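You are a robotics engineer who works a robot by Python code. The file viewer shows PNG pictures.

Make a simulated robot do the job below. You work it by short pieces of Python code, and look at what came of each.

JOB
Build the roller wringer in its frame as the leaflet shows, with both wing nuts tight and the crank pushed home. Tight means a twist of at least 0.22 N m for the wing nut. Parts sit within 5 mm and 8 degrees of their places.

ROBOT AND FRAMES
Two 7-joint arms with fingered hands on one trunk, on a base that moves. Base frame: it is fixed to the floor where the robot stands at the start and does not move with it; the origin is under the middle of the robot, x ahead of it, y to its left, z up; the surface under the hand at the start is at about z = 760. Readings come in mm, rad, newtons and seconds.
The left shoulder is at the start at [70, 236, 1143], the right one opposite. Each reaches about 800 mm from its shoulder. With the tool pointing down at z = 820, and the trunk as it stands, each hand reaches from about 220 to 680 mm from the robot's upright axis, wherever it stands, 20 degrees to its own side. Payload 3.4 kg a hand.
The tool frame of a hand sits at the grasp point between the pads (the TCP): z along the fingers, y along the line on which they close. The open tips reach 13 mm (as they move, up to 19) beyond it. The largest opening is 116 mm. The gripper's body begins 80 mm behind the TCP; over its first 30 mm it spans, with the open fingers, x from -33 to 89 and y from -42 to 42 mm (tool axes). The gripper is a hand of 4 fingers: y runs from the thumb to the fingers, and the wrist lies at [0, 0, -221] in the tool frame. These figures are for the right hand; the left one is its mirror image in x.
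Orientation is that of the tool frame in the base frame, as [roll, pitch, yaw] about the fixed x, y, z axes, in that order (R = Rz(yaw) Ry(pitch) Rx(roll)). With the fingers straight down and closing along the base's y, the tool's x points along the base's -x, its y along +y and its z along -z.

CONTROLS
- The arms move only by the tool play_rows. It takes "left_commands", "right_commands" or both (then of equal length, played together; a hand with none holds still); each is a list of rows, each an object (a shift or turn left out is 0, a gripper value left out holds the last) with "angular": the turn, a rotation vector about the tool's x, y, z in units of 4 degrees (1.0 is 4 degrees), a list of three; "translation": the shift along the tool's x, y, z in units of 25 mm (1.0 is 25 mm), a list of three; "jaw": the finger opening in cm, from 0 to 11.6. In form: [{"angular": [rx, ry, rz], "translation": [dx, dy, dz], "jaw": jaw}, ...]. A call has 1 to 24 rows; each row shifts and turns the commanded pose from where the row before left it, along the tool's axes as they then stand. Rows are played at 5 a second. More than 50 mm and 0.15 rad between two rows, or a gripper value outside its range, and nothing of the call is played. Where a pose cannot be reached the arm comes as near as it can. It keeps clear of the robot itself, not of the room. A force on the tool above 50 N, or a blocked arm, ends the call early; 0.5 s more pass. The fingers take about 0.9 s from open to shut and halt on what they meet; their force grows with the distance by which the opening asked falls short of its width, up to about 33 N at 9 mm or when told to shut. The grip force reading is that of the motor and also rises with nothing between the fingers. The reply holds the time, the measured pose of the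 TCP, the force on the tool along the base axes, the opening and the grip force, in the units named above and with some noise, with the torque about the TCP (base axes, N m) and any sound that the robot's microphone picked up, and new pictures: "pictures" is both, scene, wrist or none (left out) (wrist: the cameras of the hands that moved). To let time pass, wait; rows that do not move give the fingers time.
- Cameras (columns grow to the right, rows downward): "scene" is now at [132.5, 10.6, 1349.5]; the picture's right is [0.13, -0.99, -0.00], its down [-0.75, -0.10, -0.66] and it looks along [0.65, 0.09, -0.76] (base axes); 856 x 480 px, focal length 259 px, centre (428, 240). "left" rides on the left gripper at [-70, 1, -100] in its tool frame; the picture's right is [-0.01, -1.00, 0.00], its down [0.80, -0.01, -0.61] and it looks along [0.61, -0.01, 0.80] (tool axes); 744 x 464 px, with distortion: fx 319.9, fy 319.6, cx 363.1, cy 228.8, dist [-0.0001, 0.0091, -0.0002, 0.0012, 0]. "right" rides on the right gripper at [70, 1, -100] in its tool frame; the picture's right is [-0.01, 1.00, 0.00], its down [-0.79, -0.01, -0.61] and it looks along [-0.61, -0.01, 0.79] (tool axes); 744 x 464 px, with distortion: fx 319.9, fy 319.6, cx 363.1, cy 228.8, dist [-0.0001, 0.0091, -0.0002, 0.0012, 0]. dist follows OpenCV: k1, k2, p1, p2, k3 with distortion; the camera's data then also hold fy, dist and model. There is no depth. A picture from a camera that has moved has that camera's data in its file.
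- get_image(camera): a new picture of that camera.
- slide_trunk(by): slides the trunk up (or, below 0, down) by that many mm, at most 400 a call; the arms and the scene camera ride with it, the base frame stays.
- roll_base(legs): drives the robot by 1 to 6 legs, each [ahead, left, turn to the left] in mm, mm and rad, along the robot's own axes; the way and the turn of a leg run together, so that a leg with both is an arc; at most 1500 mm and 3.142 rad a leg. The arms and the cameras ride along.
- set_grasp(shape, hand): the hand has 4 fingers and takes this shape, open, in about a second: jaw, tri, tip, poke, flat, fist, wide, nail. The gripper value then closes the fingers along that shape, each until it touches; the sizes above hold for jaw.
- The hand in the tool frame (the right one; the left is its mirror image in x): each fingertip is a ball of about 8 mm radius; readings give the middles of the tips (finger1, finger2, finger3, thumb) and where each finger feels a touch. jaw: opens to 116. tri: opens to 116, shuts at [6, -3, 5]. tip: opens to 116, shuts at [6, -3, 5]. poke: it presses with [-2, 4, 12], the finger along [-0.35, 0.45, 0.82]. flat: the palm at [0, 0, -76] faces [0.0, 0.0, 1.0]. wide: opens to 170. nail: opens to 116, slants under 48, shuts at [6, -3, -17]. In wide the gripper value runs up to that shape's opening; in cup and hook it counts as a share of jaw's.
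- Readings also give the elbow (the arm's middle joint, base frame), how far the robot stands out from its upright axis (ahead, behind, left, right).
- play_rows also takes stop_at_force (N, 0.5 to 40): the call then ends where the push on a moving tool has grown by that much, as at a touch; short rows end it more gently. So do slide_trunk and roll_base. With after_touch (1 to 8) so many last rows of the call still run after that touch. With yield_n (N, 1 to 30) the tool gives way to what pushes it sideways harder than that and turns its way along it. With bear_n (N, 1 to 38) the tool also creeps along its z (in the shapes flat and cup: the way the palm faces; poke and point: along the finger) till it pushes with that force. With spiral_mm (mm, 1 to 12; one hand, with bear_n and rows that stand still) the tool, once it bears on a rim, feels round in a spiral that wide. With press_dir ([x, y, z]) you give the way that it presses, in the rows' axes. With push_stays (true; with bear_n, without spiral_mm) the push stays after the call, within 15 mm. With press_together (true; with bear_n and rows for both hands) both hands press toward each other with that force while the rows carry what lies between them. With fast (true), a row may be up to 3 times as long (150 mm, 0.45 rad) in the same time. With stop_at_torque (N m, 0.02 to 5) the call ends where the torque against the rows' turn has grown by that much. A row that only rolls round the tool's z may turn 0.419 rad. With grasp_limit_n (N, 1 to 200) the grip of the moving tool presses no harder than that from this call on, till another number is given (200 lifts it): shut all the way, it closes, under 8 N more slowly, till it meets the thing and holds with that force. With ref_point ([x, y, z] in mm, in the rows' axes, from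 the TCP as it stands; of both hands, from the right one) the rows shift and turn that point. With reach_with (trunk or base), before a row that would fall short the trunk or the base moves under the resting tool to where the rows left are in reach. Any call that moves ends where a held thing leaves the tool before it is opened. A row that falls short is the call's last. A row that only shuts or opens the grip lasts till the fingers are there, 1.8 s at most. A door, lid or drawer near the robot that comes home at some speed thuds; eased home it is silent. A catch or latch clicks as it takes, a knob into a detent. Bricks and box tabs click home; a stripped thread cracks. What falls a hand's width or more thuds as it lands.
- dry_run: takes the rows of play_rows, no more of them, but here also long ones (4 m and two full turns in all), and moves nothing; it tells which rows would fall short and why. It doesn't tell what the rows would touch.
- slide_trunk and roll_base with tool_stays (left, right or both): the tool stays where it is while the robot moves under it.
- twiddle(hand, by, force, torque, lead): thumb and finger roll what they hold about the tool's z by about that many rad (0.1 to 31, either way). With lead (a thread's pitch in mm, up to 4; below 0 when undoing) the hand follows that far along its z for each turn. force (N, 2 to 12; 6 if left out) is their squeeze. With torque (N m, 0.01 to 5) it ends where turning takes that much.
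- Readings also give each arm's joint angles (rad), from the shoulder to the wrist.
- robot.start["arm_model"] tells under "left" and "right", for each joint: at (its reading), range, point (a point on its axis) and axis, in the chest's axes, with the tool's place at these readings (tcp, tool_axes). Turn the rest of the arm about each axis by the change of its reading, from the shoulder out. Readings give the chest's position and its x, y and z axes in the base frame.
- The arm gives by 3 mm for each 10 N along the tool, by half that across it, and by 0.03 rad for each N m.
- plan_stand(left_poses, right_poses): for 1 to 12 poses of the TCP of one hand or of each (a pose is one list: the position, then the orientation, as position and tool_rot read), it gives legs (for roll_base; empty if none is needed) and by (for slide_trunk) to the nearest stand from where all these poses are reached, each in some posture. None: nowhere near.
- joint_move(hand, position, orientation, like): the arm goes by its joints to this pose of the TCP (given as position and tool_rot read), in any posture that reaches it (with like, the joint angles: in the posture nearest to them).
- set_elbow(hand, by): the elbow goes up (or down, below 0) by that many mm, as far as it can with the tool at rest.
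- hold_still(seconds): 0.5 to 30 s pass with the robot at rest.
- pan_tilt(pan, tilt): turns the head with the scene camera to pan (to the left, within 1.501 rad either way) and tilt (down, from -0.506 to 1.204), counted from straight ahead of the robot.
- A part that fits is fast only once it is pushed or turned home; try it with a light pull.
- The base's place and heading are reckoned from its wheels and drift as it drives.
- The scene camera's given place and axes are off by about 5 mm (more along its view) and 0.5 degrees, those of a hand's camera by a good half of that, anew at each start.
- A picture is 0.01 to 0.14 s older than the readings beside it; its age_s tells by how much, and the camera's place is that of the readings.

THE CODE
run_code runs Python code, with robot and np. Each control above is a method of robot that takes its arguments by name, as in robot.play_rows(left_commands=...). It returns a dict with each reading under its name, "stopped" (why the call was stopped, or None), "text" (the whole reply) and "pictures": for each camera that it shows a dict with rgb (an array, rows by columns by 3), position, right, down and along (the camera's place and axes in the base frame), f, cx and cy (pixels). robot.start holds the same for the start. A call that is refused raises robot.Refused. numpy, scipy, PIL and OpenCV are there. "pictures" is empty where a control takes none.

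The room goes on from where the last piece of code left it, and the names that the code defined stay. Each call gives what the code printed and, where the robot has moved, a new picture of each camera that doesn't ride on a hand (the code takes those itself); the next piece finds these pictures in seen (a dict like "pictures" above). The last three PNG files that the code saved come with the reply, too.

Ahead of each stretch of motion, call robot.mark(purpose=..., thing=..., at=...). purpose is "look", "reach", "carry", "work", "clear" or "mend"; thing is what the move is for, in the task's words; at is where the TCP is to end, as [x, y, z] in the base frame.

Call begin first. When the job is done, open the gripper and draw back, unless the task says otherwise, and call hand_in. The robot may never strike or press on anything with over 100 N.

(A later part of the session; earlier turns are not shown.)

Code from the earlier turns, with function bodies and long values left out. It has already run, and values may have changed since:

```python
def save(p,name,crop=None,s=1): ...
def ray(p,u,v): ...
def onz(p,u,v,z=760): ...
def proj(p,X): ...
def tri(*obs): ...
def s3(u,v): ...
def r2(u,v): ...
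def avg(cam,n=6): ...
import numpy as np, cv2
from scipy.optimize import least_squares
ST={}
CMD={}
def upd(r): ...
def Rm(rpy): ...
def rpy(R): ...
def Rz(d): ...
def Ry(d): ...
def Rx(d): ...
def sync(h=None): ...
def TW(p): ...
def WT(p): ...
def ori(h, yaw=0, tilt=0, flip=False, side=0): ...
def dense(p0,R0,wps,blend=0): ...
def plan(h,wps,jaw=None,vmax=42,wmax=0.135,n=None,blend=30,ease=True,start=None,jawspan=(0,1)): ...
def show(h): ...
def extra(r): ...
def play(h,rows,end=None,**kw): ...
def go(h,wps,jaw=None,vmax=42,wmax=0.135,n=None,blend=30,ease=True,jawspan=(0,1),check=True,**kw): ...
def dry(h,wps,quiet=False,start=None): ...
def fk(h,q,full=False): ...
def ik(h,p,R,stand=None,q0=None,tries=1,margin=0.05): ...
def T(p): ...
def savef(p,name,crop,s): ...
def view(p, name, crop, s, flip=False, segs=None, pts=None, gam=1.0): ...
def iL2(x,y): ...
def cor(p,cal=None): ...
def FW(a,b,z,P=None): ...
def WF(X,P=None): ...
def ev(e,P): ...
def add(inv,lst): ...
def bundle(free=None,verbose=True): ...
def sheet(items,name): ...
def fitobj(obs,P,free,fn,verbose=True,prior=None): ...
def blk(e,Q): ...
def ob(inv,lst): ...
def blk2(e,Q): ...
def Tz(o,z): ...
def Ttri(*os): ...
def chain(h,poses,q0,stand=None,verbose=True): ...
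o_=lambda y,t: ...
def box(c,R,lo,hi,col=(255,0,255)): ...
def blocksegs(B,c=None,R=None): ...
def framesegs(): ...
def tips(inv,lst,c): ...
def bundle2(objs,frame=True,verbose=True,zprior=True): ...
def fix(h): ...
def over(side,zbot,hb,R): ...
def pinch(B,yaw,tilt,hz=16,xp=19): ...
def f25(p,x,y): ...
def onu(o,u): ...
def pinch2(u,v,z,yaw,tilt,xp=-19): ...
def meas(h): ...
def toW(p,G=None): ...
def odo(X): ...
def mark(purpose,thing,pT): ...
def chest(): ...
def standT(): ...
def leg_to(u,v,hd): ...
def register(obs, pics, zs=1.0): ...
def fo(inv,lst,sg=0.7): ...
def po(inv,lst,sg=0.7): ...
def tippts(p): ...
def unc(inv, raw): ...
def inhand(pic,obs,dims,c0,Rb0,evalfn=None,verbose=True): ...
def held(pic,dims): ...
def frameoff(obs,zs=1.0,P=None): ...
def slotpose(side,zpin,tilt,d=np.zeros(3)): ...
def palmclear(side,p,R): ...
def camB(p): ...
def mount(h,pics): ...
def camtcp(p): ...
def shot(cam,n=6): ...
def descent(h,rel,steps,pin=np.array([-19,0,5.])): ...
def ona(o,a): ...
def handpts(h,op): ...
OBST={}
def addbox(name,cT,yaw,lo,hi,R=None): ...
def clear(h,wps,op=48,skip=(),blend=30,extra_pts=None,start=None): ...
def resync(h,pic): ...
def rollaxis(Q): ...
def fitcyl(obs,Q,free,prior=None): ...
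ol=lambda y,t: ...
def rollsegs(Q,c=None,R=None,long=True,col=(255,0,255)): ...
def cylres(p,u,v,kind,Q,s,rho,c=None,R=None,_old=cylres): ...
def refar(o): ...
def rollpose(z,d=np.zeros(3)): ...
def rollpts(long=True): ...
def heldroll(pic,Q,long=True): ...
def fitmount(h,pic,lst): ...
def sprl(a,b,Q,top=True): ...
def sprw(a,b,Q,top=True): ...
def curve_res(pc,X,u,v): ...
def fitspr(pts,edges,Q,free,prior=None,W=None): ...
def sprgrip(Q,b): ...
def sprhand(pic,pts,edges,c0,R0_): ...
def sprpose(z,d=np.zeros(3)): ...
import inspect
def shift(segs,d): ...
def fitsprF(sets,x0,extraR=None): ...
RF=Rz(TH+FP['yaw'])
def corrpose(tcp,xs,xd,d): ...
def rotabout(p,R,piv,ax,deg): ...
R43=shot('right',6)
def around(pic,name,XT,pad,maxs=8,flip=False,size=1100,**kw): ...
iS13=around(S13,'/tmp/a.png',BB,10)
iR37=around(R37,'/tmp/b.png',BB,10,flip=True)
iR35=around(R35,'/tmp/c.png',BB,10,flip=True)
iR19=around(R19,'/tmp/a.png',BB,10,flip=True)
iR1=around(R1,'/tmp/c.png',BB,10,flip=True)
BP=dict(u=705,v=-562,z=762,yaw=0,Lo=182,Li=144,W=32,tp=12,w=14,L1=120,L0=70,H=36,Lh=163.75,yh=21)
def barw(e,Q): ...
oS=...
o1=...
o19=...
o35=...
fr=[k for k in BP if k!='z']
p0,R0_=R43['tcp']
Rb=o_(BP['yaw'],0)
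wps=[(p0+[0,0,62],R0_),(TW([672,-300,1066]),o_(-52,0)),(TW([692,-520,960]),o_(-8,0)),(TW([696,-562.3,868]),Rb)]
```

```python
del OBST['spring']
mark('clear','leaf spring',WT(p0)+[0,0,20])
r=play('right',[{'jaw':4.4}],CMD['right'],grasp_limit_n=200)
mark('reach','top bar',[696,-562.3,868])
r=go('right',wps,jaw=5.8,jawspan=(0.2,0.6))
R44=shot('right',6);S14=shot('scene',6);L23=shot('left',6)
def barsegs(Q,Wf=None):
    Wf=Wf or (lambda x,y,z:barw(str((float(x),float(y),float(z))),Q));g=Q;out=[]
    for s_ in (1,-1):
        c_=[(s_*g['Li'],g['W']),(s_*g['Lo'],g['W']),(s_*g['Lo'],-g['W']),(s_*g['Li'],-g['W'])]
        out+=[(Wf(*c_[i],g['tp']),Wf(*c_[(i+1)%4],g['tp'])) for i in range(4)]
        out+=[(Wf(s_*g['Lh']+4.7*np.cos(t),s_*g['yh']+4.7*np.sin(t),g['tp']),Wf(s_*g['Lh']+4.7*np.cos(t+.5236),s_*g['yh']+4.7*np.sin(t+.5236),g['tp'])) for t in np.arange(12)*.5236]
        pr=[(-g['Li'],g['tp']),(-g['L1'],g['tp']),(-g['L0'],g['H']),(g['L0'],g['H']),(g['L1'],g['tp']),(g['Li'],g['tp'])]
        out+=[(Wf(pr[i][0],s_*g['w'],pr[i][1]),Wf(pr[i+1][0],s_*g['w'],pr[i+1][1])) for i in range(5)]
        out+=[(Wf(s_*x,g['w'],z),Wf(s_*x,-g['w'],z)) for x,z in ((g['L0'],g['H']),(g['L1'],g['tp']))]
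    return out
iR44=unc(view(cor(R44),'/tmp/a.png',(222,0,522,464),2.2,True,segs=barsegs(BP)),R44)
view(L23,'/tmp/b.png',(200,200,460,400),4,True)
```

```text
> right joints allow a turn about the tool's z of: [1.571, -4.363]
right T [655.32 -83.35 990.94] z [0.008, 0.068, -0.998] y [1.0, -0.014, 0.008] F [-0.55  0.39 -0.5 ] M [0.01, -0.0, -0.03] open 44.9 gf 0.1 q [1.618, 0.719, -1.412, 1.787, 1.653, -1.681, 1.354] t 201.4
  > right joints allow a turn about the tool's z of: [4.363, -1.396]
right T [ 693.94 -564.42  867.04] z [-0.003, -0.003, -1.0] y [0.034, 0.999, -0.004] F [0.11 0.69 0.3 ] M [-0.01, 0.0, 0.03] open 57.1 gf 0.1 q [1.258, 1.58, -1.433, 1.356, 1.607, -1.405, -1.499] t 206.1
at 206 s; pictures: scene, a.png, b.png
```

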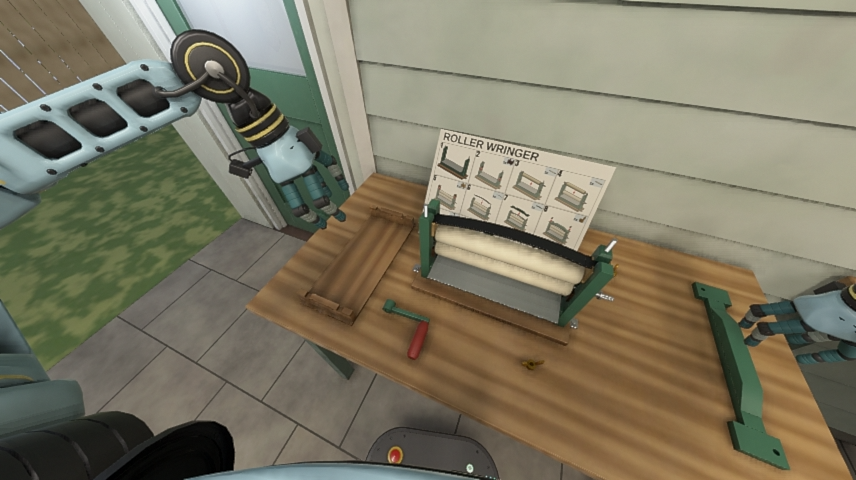

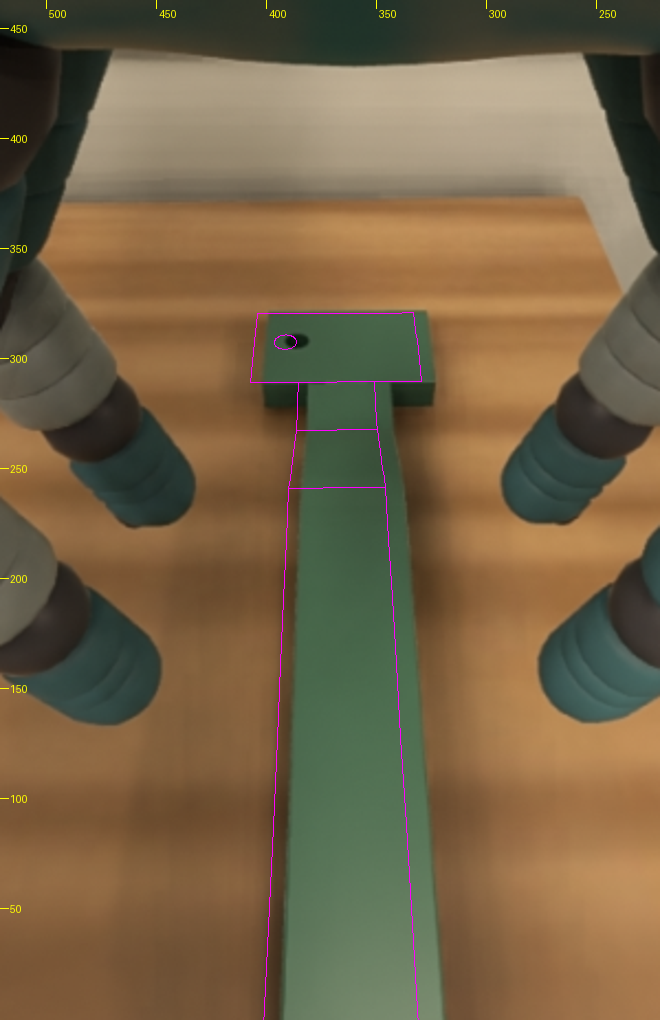

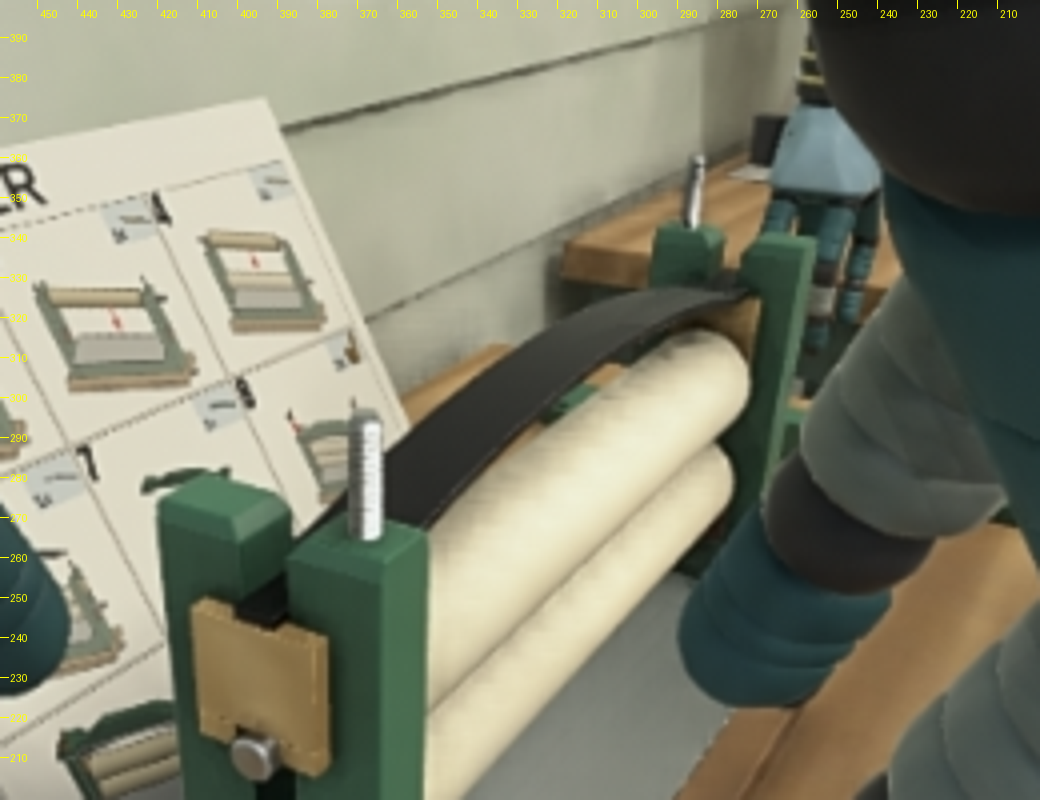

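```python
o44=ob(iR44,[(269,312,'(Lo,W,tp)'),(426,310,'(Lo,-W,tp)'),(436,381,'(Li,-W,tp)'),(263,383,'(Li,W,tp)'),(297,341,'(Lh,yh,tp)'),(434,405,'(Li,-W,0)'),(265,407,'(Li,W,0)')])
def fitbar(obs,edges,Q,free):
    def f(x):
        P=dict(Q);P.update(zip(free,x));r=[]
        for p,u,v,e in obs: r+=list(proj(cor(p),barw(e,P))[0]-[u,v])
        for p,u,v,sg in edges: r.append(curve_res(cor(p),[barw(f'({xx},{sg}*w,H)',P) for xx in np.linspace(-90,90,61)],u,v))
        return np.array(r)
    s=least_squares(f,[Q[k] for k in free],loss='soft_l1');P=dict(Q);P.update(zip(free,[float(x) for x in s.x]));print({k:round(P[k],2) for k in free},np.round(s.fun,1));return P
ed=ob(iR44,[(283,1010,1),(444,1010,-1),(297,600,1),(413,600,-1)])
B2=fitbar(o44,ed,BP,['u','v','yaw']);B3=fitbar(o44,ed,BP,['u','v','yaw','z'])
print(WT(R44['tcp'][0]))
```

```text
{'u': 695.88, 'v': -566.95, 'yaw': -1.76} [-0.2 -0.8  0.1 -1.3  0.7 -0.1 -0.3  0.3 -0.3 -0.4  1.1  0.5 -0.6  0.9 -2.1  1.7 -1.8  1.6]
{'u': 689.76, 'v': -566.63, 'yaw': -1.81, 'z': 767.46} [ 0.6  0.  -1.  -0.6 -0.6 -0.2  0.7  0.2  0.2  0.  -0.1  0.1  0.3  0.6 -0.7  0.7 -1.   0.7]
[ 691.22 -564.73  868.04]
at 206 s; pictures: none, as the robot has not moved
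```

```python
resync('right',R44)
Rb=o_(-1.8,0); Pg=(TW([690.3,-566.6,792.5]),Rb)
mark('reach','top bar',[690.3,-566.6,792.5])
r=go('right',[Pg],jaw=4.6,vmax=25)
R45=shot('right',6)
iR45=unc(view(cor(R45),'/tmp/a.png',(282,280,452,440),6,True,segs=barsegs(B3)),R45)
view(cor(R45),'/tmp/b.png',(222,0,522,464),2.2,True,segs=barsegs(B3))
print(WT(R45['tcp'][0]))
```

```text
> right joints allow a turn about the tool's z of: [4.538, -1.396]
right T [ 692.71 -565.14  791.74] z [0.002, 0.003, -1.0] y [0.034, 0.999, 0.003] F [-0.32  0.56 -0.2 ] M [-0.03, -0.02, 0.0] open 46.2 gf 0.1 q [1.122, 1.508, -1.517, 1.271, 1.667, -1.182, -1.531] t 207.6
[ 689.83 -565.78  794.19]
at 208 s; pictures: scene, a.png, b.png
```

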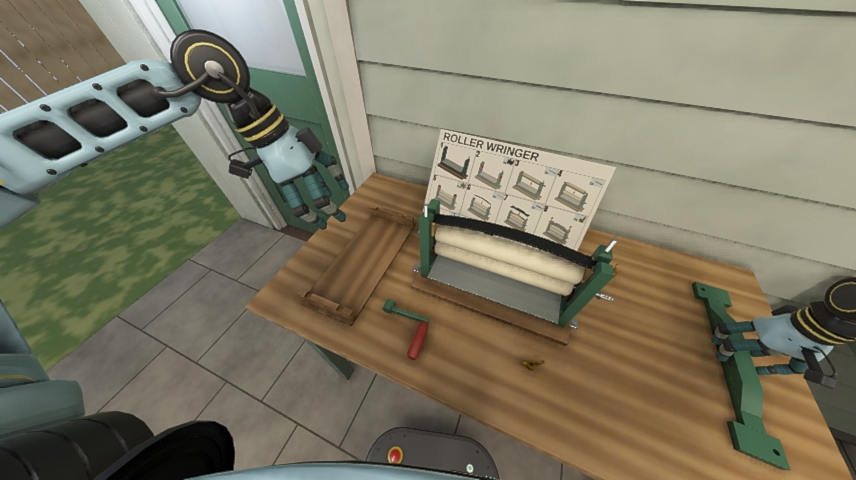

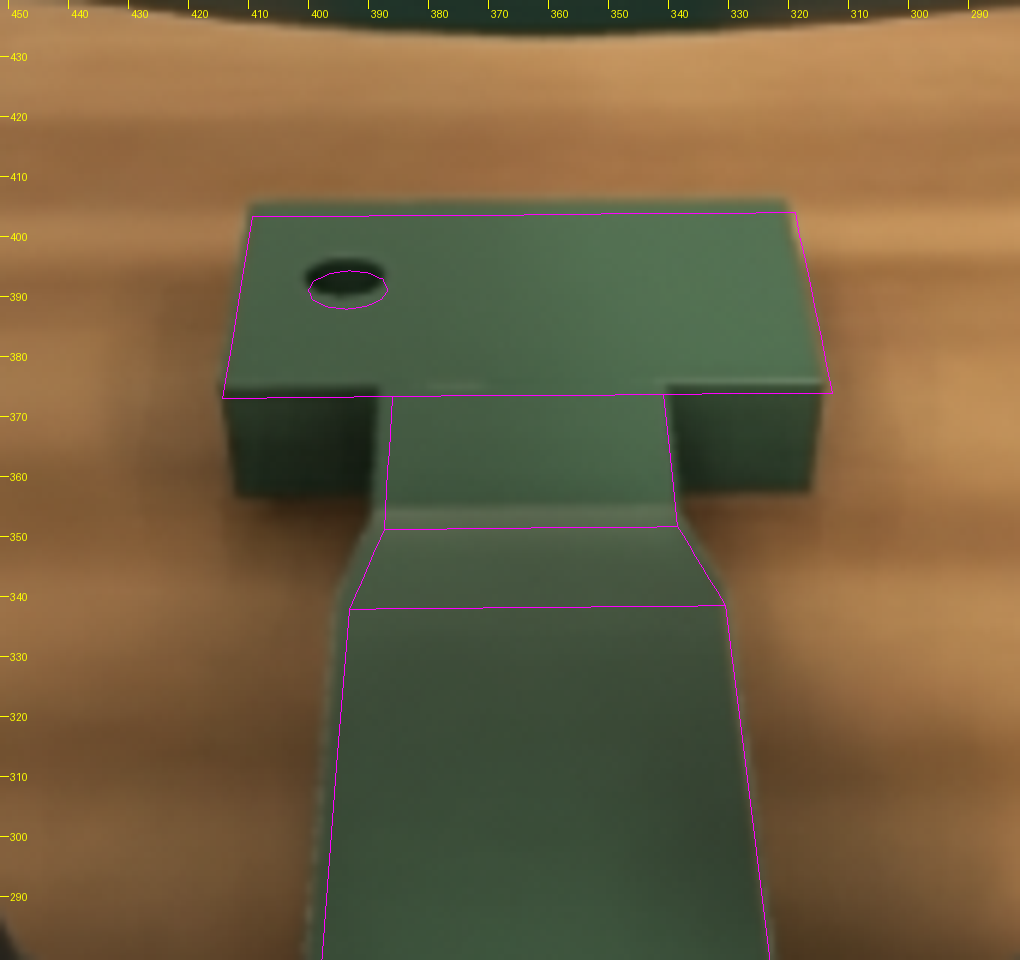

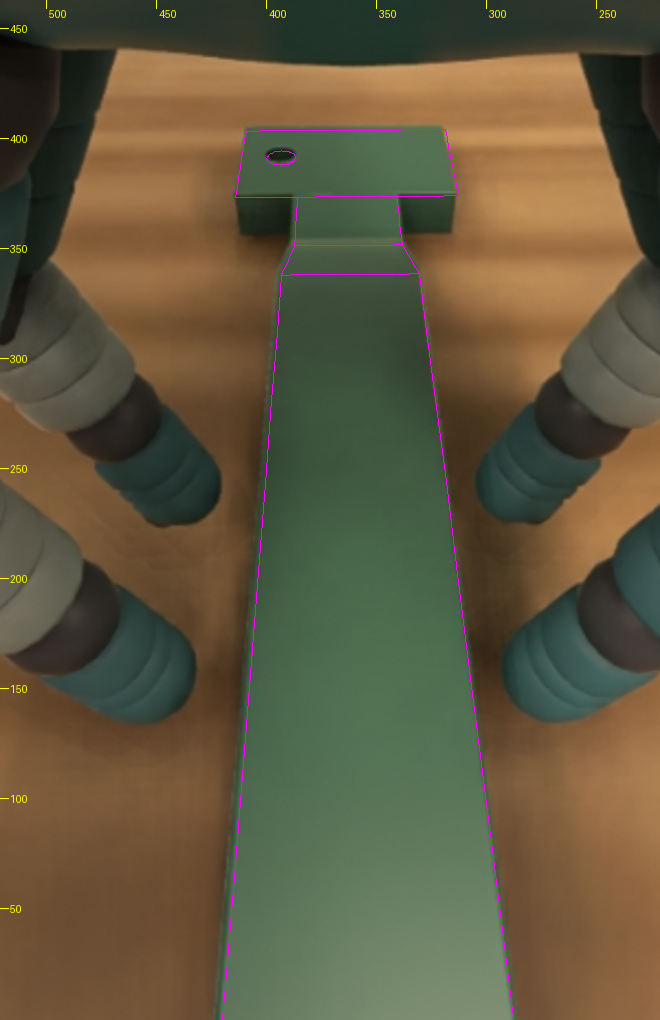

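```python
resync('right',R45)
mark('carry','top bar',[690,-566,850])
r=play('right',[{'jaw':2.1}],CMD['right'],grasp_limit_n=200)
p0,R0_=R45['tcp']
r=go('right',[(p0+[0,0,50],R0_)],vmax=14)
R46=shot('right',8)
iR46=view(R46,'/tmp/a.png',(282,280,452,440),6,True)
view(R46,'/tmp/b.png',(222,0,522,464),2.2,True)
print(WT(R46['tcp'][0]))
```

```text
> right_touch: [[18.3, 15.6, 3.7], [-19.1, 16.1, 3.7], [-19.5, -15.7, 4.1], [20.0, -17.2, 3.9]]
  > right joints allow a turn about the tool's z of: [4.538, -1.396]
right T [ 693.21 -567.75  790.74] z [0.004, 0.003, -1.0] y [0.034, 0.999, 0.004] F [-0.45 -0.94  0.8 ] M [0.07, -0.06, 0.06] open 29.4 gf 29.3 q [1.121, 1.51, -1.518, 1.272, 1.669, -1.178, -1.532] t 208.8
  > right_touch: [[19.0, 16.4, 4.1], [-19.7, 15.8, 4.2], [-18.5, -16.6, 3.9], [17.5, -16.2, 3.3]]
  > right joints allow a turn about the tool's z of: [4.538, -1.396]
right T [ 692.4  -567.12  841.64] z [0.0, 0.003, -1.0] y [0.034, 0.999, 0.003] F [-0.19 -0.58 -6.7 ] M [0.03, 0.05, -0.01] open 28.9 gf 30.2 q [1.183, 1.573, -1.435, 1.342, 1.63, -1.323, -1.511] t 210.5
[ 689.51 -567.54  843.42]
at 210 s; pictures: scene, a.png, b.png
```

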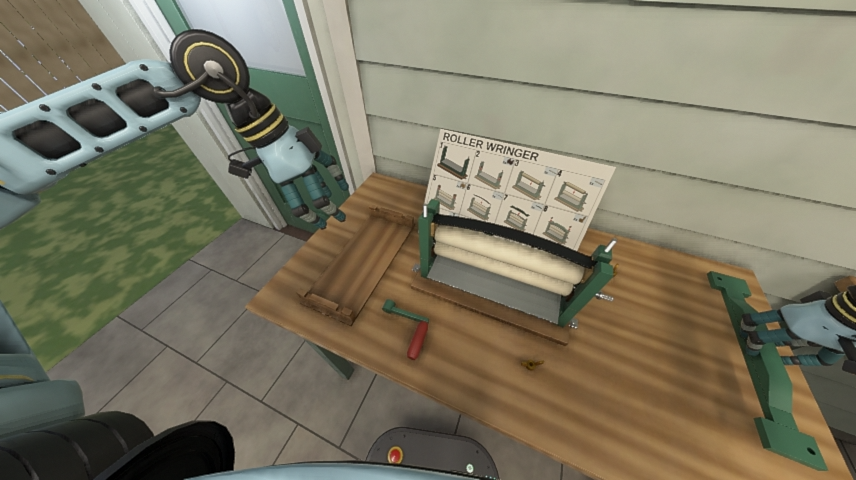

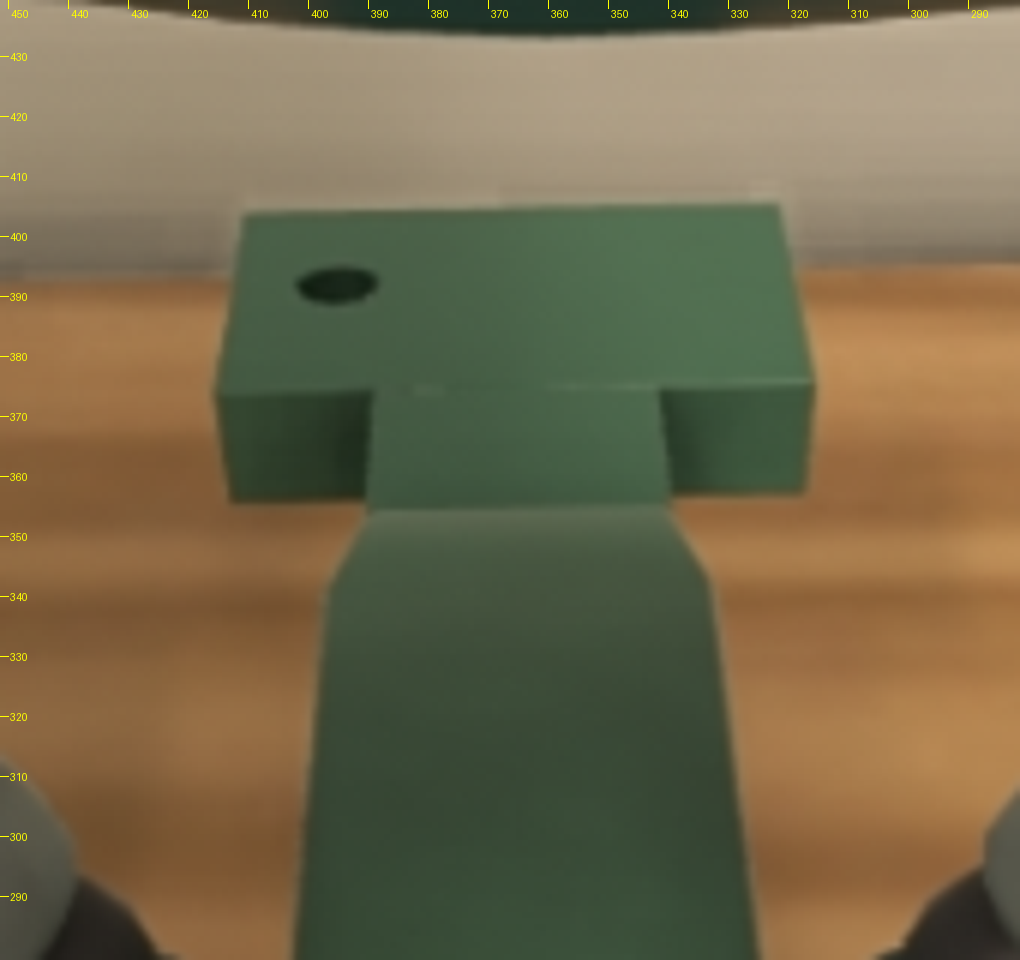

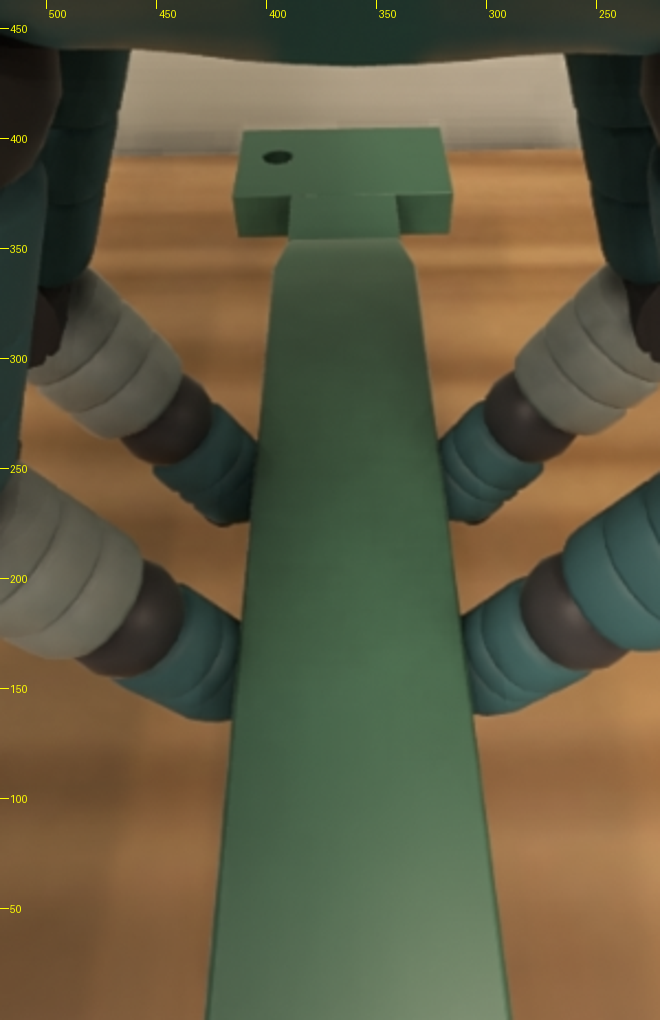

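```python
BP.update(w=16)
o46=ob(iR46,[(243,214,'(Lo,W,tp)'),(779,204,'(Lo,-W,tp)'),(817,383,'(Li,-W,tp)'),(215,395,'(Li,W,tp)'),(338,285,'(Lh,yh,tp)'),(805,493,'(Li,-W,0)'),(230,502,'(Li,W,0)'),(372,391,'(Li,w,tp)'),(659,386,'(Li,-w,tp)')])
# bar axes in tool: x_bar=-x_tool, y=y, z=-z
Rhb0=np.diag([-1.,1,-1])
hb,Rhb=inhand(R46,o46,BP,np.array([0,0,26.]),Rhb0)
print(Rhb, WT(np.array(ST['right_elbow'])) if 1 else 0, ST['right_elbow'])
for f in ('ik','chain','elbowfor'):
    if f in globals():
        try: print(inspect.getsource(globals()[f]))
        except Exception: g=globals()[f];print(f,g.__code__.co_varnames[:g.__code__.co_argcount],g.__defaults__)
```

```text
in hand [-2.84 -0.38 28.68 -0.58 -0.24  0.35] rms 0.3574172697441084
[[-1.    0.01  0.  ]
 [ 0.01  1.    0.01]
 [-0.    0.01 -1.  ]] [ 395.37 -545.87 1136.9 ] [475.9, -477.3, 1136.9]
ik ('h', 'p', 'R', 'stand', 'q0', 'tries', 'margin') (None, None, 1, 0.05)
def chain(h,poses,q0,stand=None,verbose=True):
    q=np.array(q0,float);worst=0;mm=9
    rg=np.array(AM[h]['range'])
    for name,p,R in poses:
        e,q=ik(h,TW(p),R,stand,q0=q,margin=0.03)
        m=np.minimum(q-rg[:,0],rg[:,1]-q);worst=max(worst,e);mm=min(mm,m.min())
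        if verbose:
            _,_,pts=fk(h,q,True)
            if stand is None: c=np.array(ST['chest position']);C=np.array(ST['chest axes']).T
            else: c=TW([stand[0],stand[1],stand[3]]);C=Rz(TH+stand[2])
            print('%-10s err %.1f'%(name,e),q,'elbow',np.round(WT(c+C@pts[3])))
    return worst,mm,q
at 210 s; pictures: none, as the robot has not moved
```

```python
resync('right',R46);p0,R0_=R46['tcp']
RbF=RF@Rz(-90)   # bar axes when seated
def barpose(z,d):
    R=RbF@Rhb.T; return FW(0,0,z)+TW(d)-R@hb,R
dB=np.array([-1.3,2,5.])
Ph=barpose(1021+12,dB); print(WT(Ph[0]),Ph[1][:,2])
wps=[(TW([686,-530,1030]),o_(-18,0)),(TW([668,-370,1088]),o_(-62,0)),(Ph[0]+TW([0,-70,16]),Ph[1]),Ph]
cor_=[hb+Rhb@np.array([x,y,z]) for x in np.linspace(-183,183,15) for y in (-34,34) for z in (0,12)]
OBST.pop('bar',None)
print(dry('right',wps,) )
print(clear('right',wps,op=32,extra_pts=np.array(cor_)))
chain('right',[('w%d'%i,WT(w_[0]),w_[1]) for i,w_ in enumerate(wps)],ST['right_joint angles'])
```

```text
[ 654.03  -46.79 1066.7 ] [ 0.01  0.01 -1.  ]
20 every row is in reach
right fingertips at the last pose, as now bent (base frame): [[673.0, 79.0, 1060.0], [680.0, 42.0, 1060.0], [638.0, 35.0, 1059.0], [633.0, 72.0, 1059.0]]
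every row is in reach
right fingertips at the last pose, as now bent (base frame): [[673.0, 79.0, 1060.0], [680.0, 42.0, 1060.0], [638.0, 35.0, 1059.0], [633.0, 72.0, 1059.0]]
Traceback (most recent call last):
  File "code104", line 11, in <module>
    print(clear('right',wps,op=32,extra_pts=np.array(cor_)))
          ~~~~~^^^^^^^^^^^^^^^^^^^^^^^^^^^^^^^^^^^^^^^^^^^^
  File "code44", line 29, in clear
    if extra_pts is not None: H=np.r_[H,extra_pts]
                                ~~~~~^^^^^^^^^^^^^
ValueError: all the input array dimensions except for the concatenation axis must match exactly, but along dimension 1, the array at index 0 has size 4 and the array at index 1 has size 3
at 210 s; pictures: scene
```

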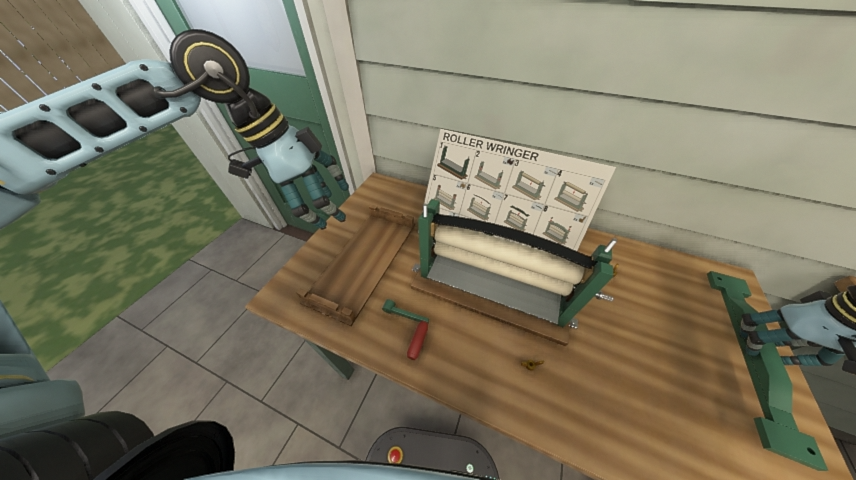

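```python
cor_=np.array([np.r_[hb+Rhb@np.array([x,y,z]),1.] for x in np.linspace(-183,183,31) for y in (-34,-20,0,20,34) for z in (0,12)])
print(clear('right',wps,op=32,extra_pts=cor_))
chain('right',[('w%d'%i,WT(w_[0]),w_[1]) for i,w_ in enumerate(wps)],ST['right_joint angles'])
```

```text
clear {'postL': 44.4, 'studL': 16.5, 'postR': 44.4, 'studR': 16.5}
{'postL': 44.4, 'studL': 16.5, 'postR': 44.4, 'studR': 16.5}
w0         err 0.0 [ 1.48  1.56 -1.15  1.46  1.53 -1.9  -1.1 ] elbow [ 400. -546. 1151.]
w1         err 0.0 [ 2.1   1.36 -1.65  1.76  1.77 -1.98  0.2 ] elbow [ 438. -524. 1183.]
w2         err 0.0 [ 2.04  0.72 -1.67  1.7   1.94 -1.73  1.27] elbow [ 535. -392. 1241.]
w3         err 0.0 [ 1.99  0.5  -1.67  1.55  1.93 -1.67  1.33] elbow [ 552. -332. 1243.]
at 210 s; pictures: none, as the robot has not moved
```

```python
mark('carry','top bar',WT(Ph[0]))
r=go('right',wps,vmax=36,wmax=0.11)
R47=shot('right',8);L24=shot('left',8)
iR47=view(R47,'/tmp/a.png',(282,280,452,440),6,True,gam=.7)
iL24=view(L24,'/tmp/b.png',(320,240,440,350),8,True,gam=.7)
print(WT(R47['tcp'][0]))
```

```text
> right_touch: [[19.0, 15.6, 4.1], [-19.4, 15.9, 3.1], [-18.5, -15.4, 4.2], [17.7, -16.2, 4.4]]
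  > right joints allow a turn about the tool's z of: [2.094, -4.363]
right T [ 654.82  -46.73 1063.94] z [0.012, 0.007, -1.0] y [1.0, -0.009, 0.012] F [ 0.16 -0.94 -6.3 ] M [0.02, -0.01, 0.02] open 29.2 gf 30.4 q [1.827, 0.515, -1.457, 1.574, 1.787, -1.794, 1.37] t 216.2
[ 653.32  -43.4  1067.14]
at 216 s; pictures: scene, a.png, b.png
```

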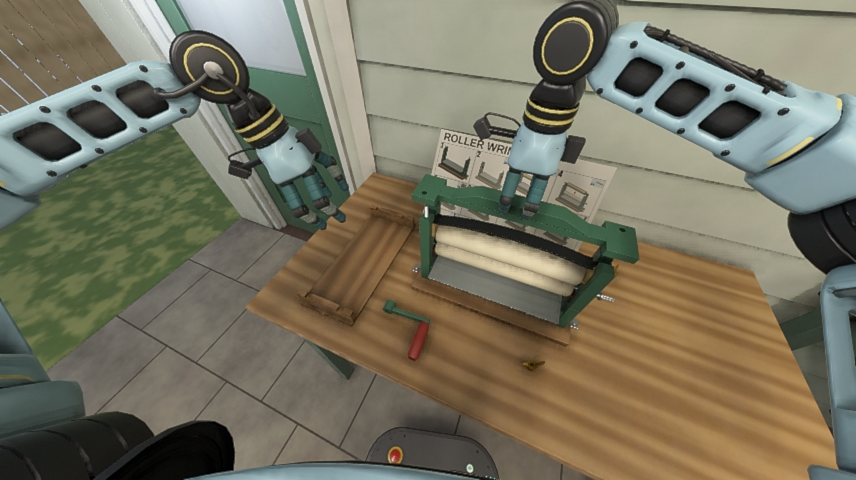

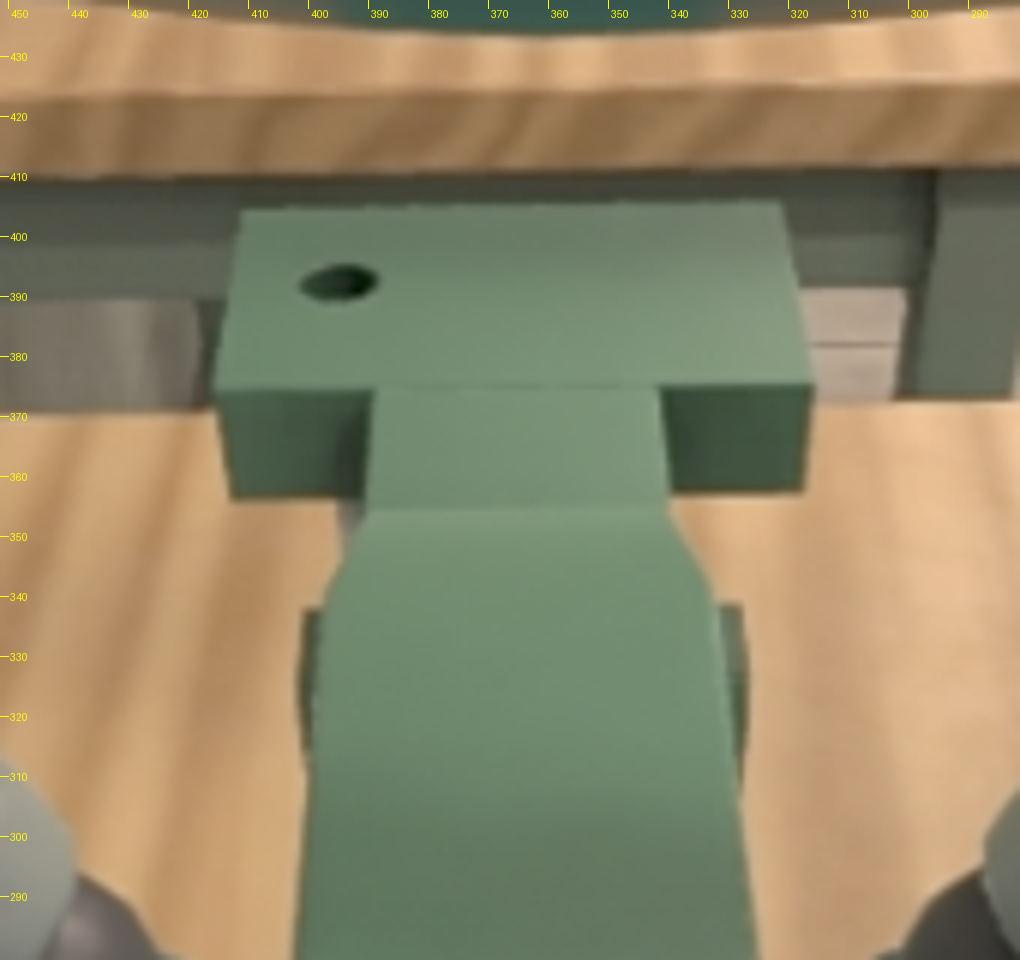

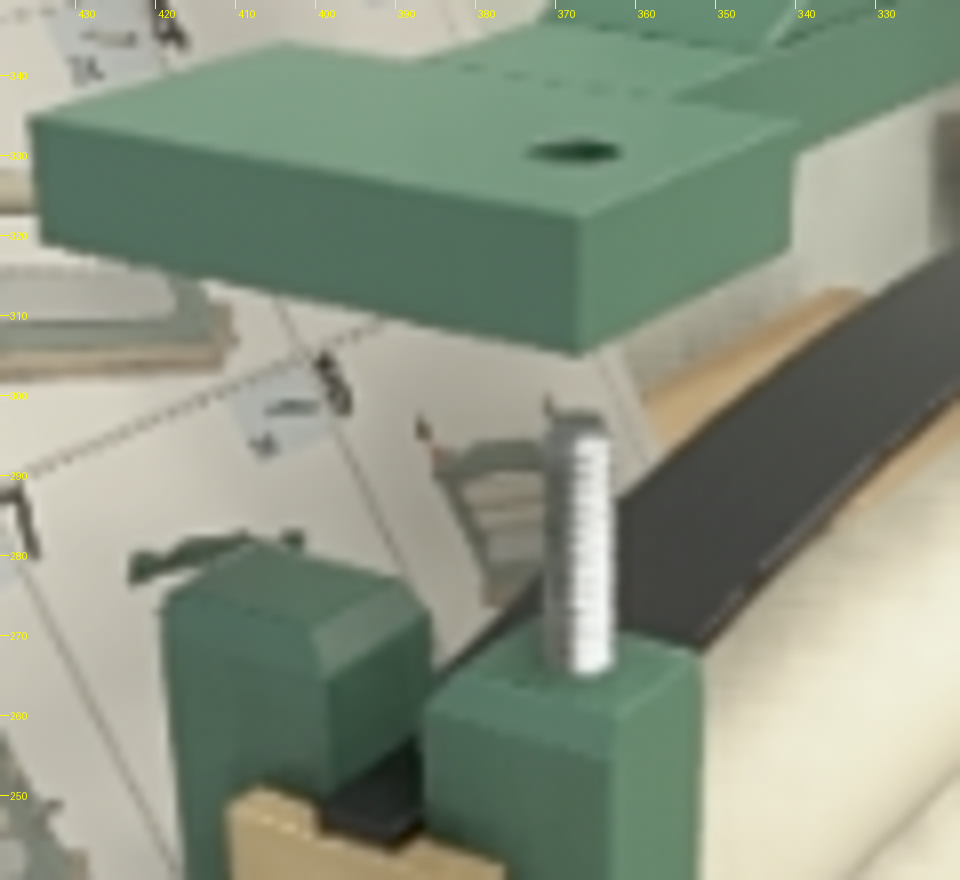

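```python
S15=shot('scene',12)
iS15L=view(S15,'/tmp/a.png',(402,168,462,228),15,False,gam=.7)
iS15R=view(S15,'/tmp/b.png',(580,215,650,285),13,False,gam=.7)
iR47b=view(R47,'/tmp/c.png',(315,295,415,365),10,True,gam=.6)
```

```text
at 216 s; pictures: a.png, b.png, c.png
```

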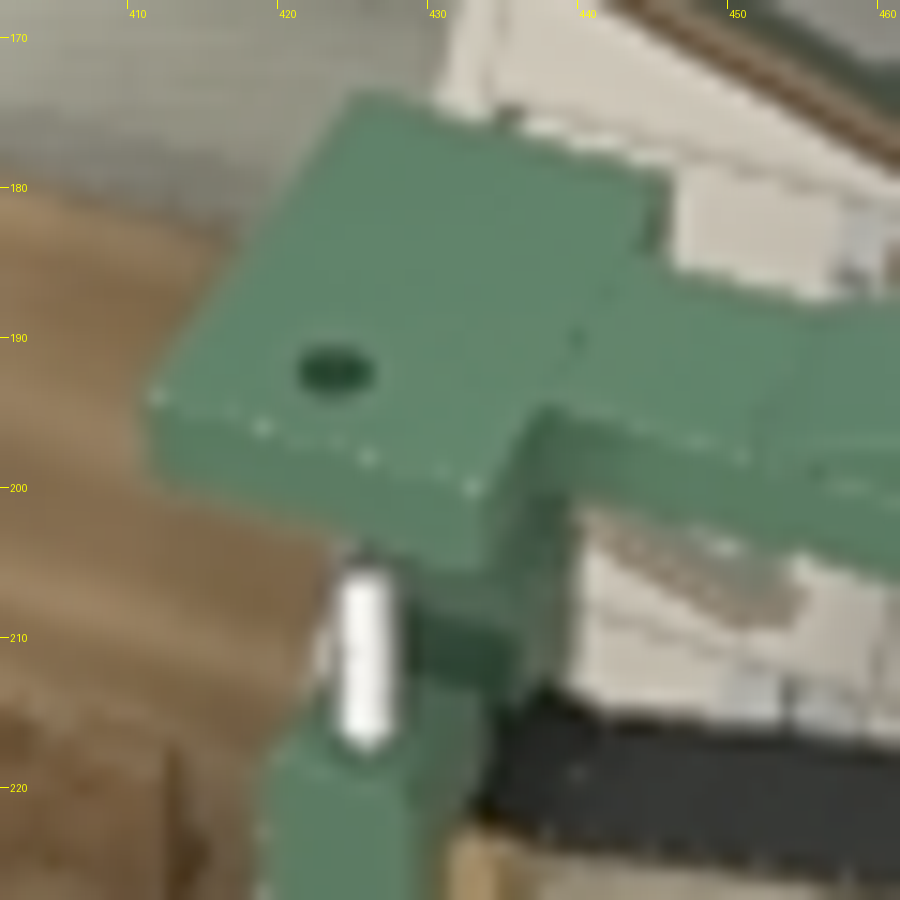

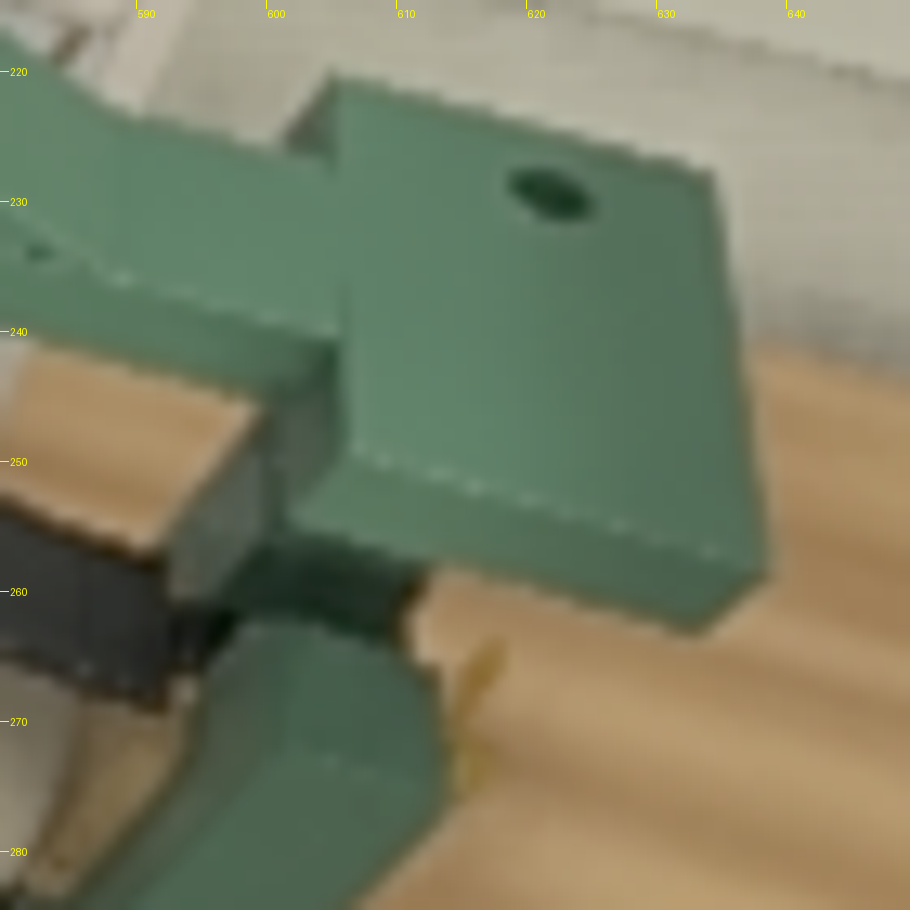

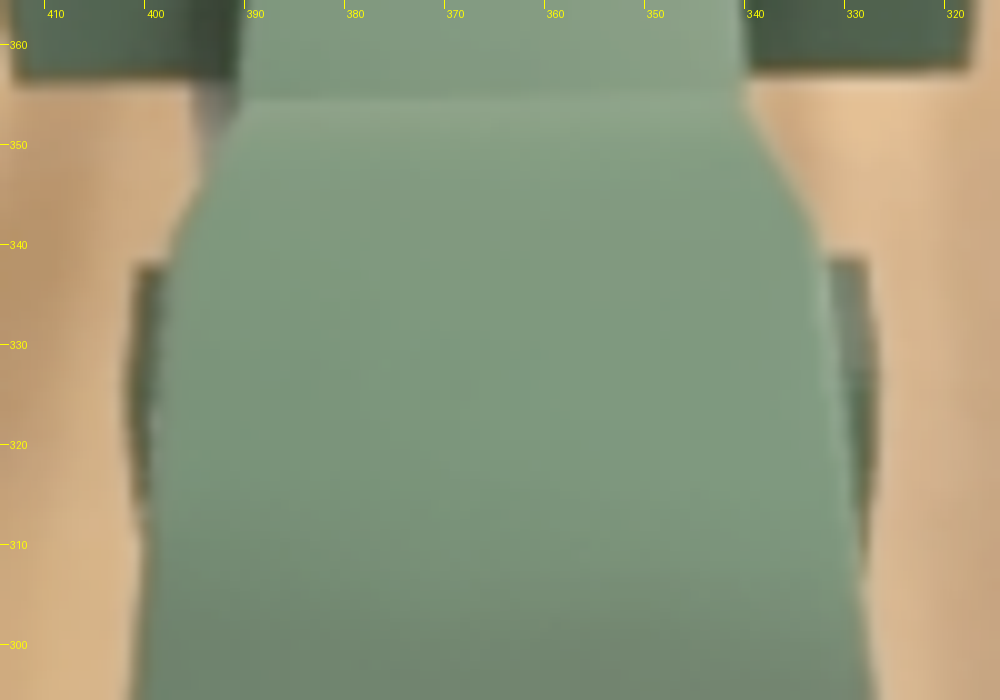

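```python
import cv2
def shiftimg(A,B,crop):
    x0,y0,x1,y1=crop;a=A['rgb'][y0:y1,x0:x1].mean(2).astype(np.float32);b=B['rgb'][y0:y1,x0:x1].mean(2).astype(np.float32)
    w_=np.eye(2,3,dtype=np.float32);cc,w_=cv2.findTransformECC(a,b,w_,cv2.MOTION_TRANSLATION,(3,100,1e-6),None,1);return w_[:,2],cc
print(shiftimg(S14,S15,(405,222,460,285)),shiftimg(S14,S15,(550,270,625,335)))
iS14L=view(S14,'/tmp/a.png',(402,180,462,240),15,False,gam=.7)
iS14R=view(S14,'/tmp/b.png',(570,228,640,298),13,False,gam=.7)
```

```text
(array([0.32, 0.48], dtype=float32), 0.9643732834893025) (array([0.08, 0.6 ], dtype=float32), 0.8832889712152886)
at 216 s; pictures: a.png, b.png
```

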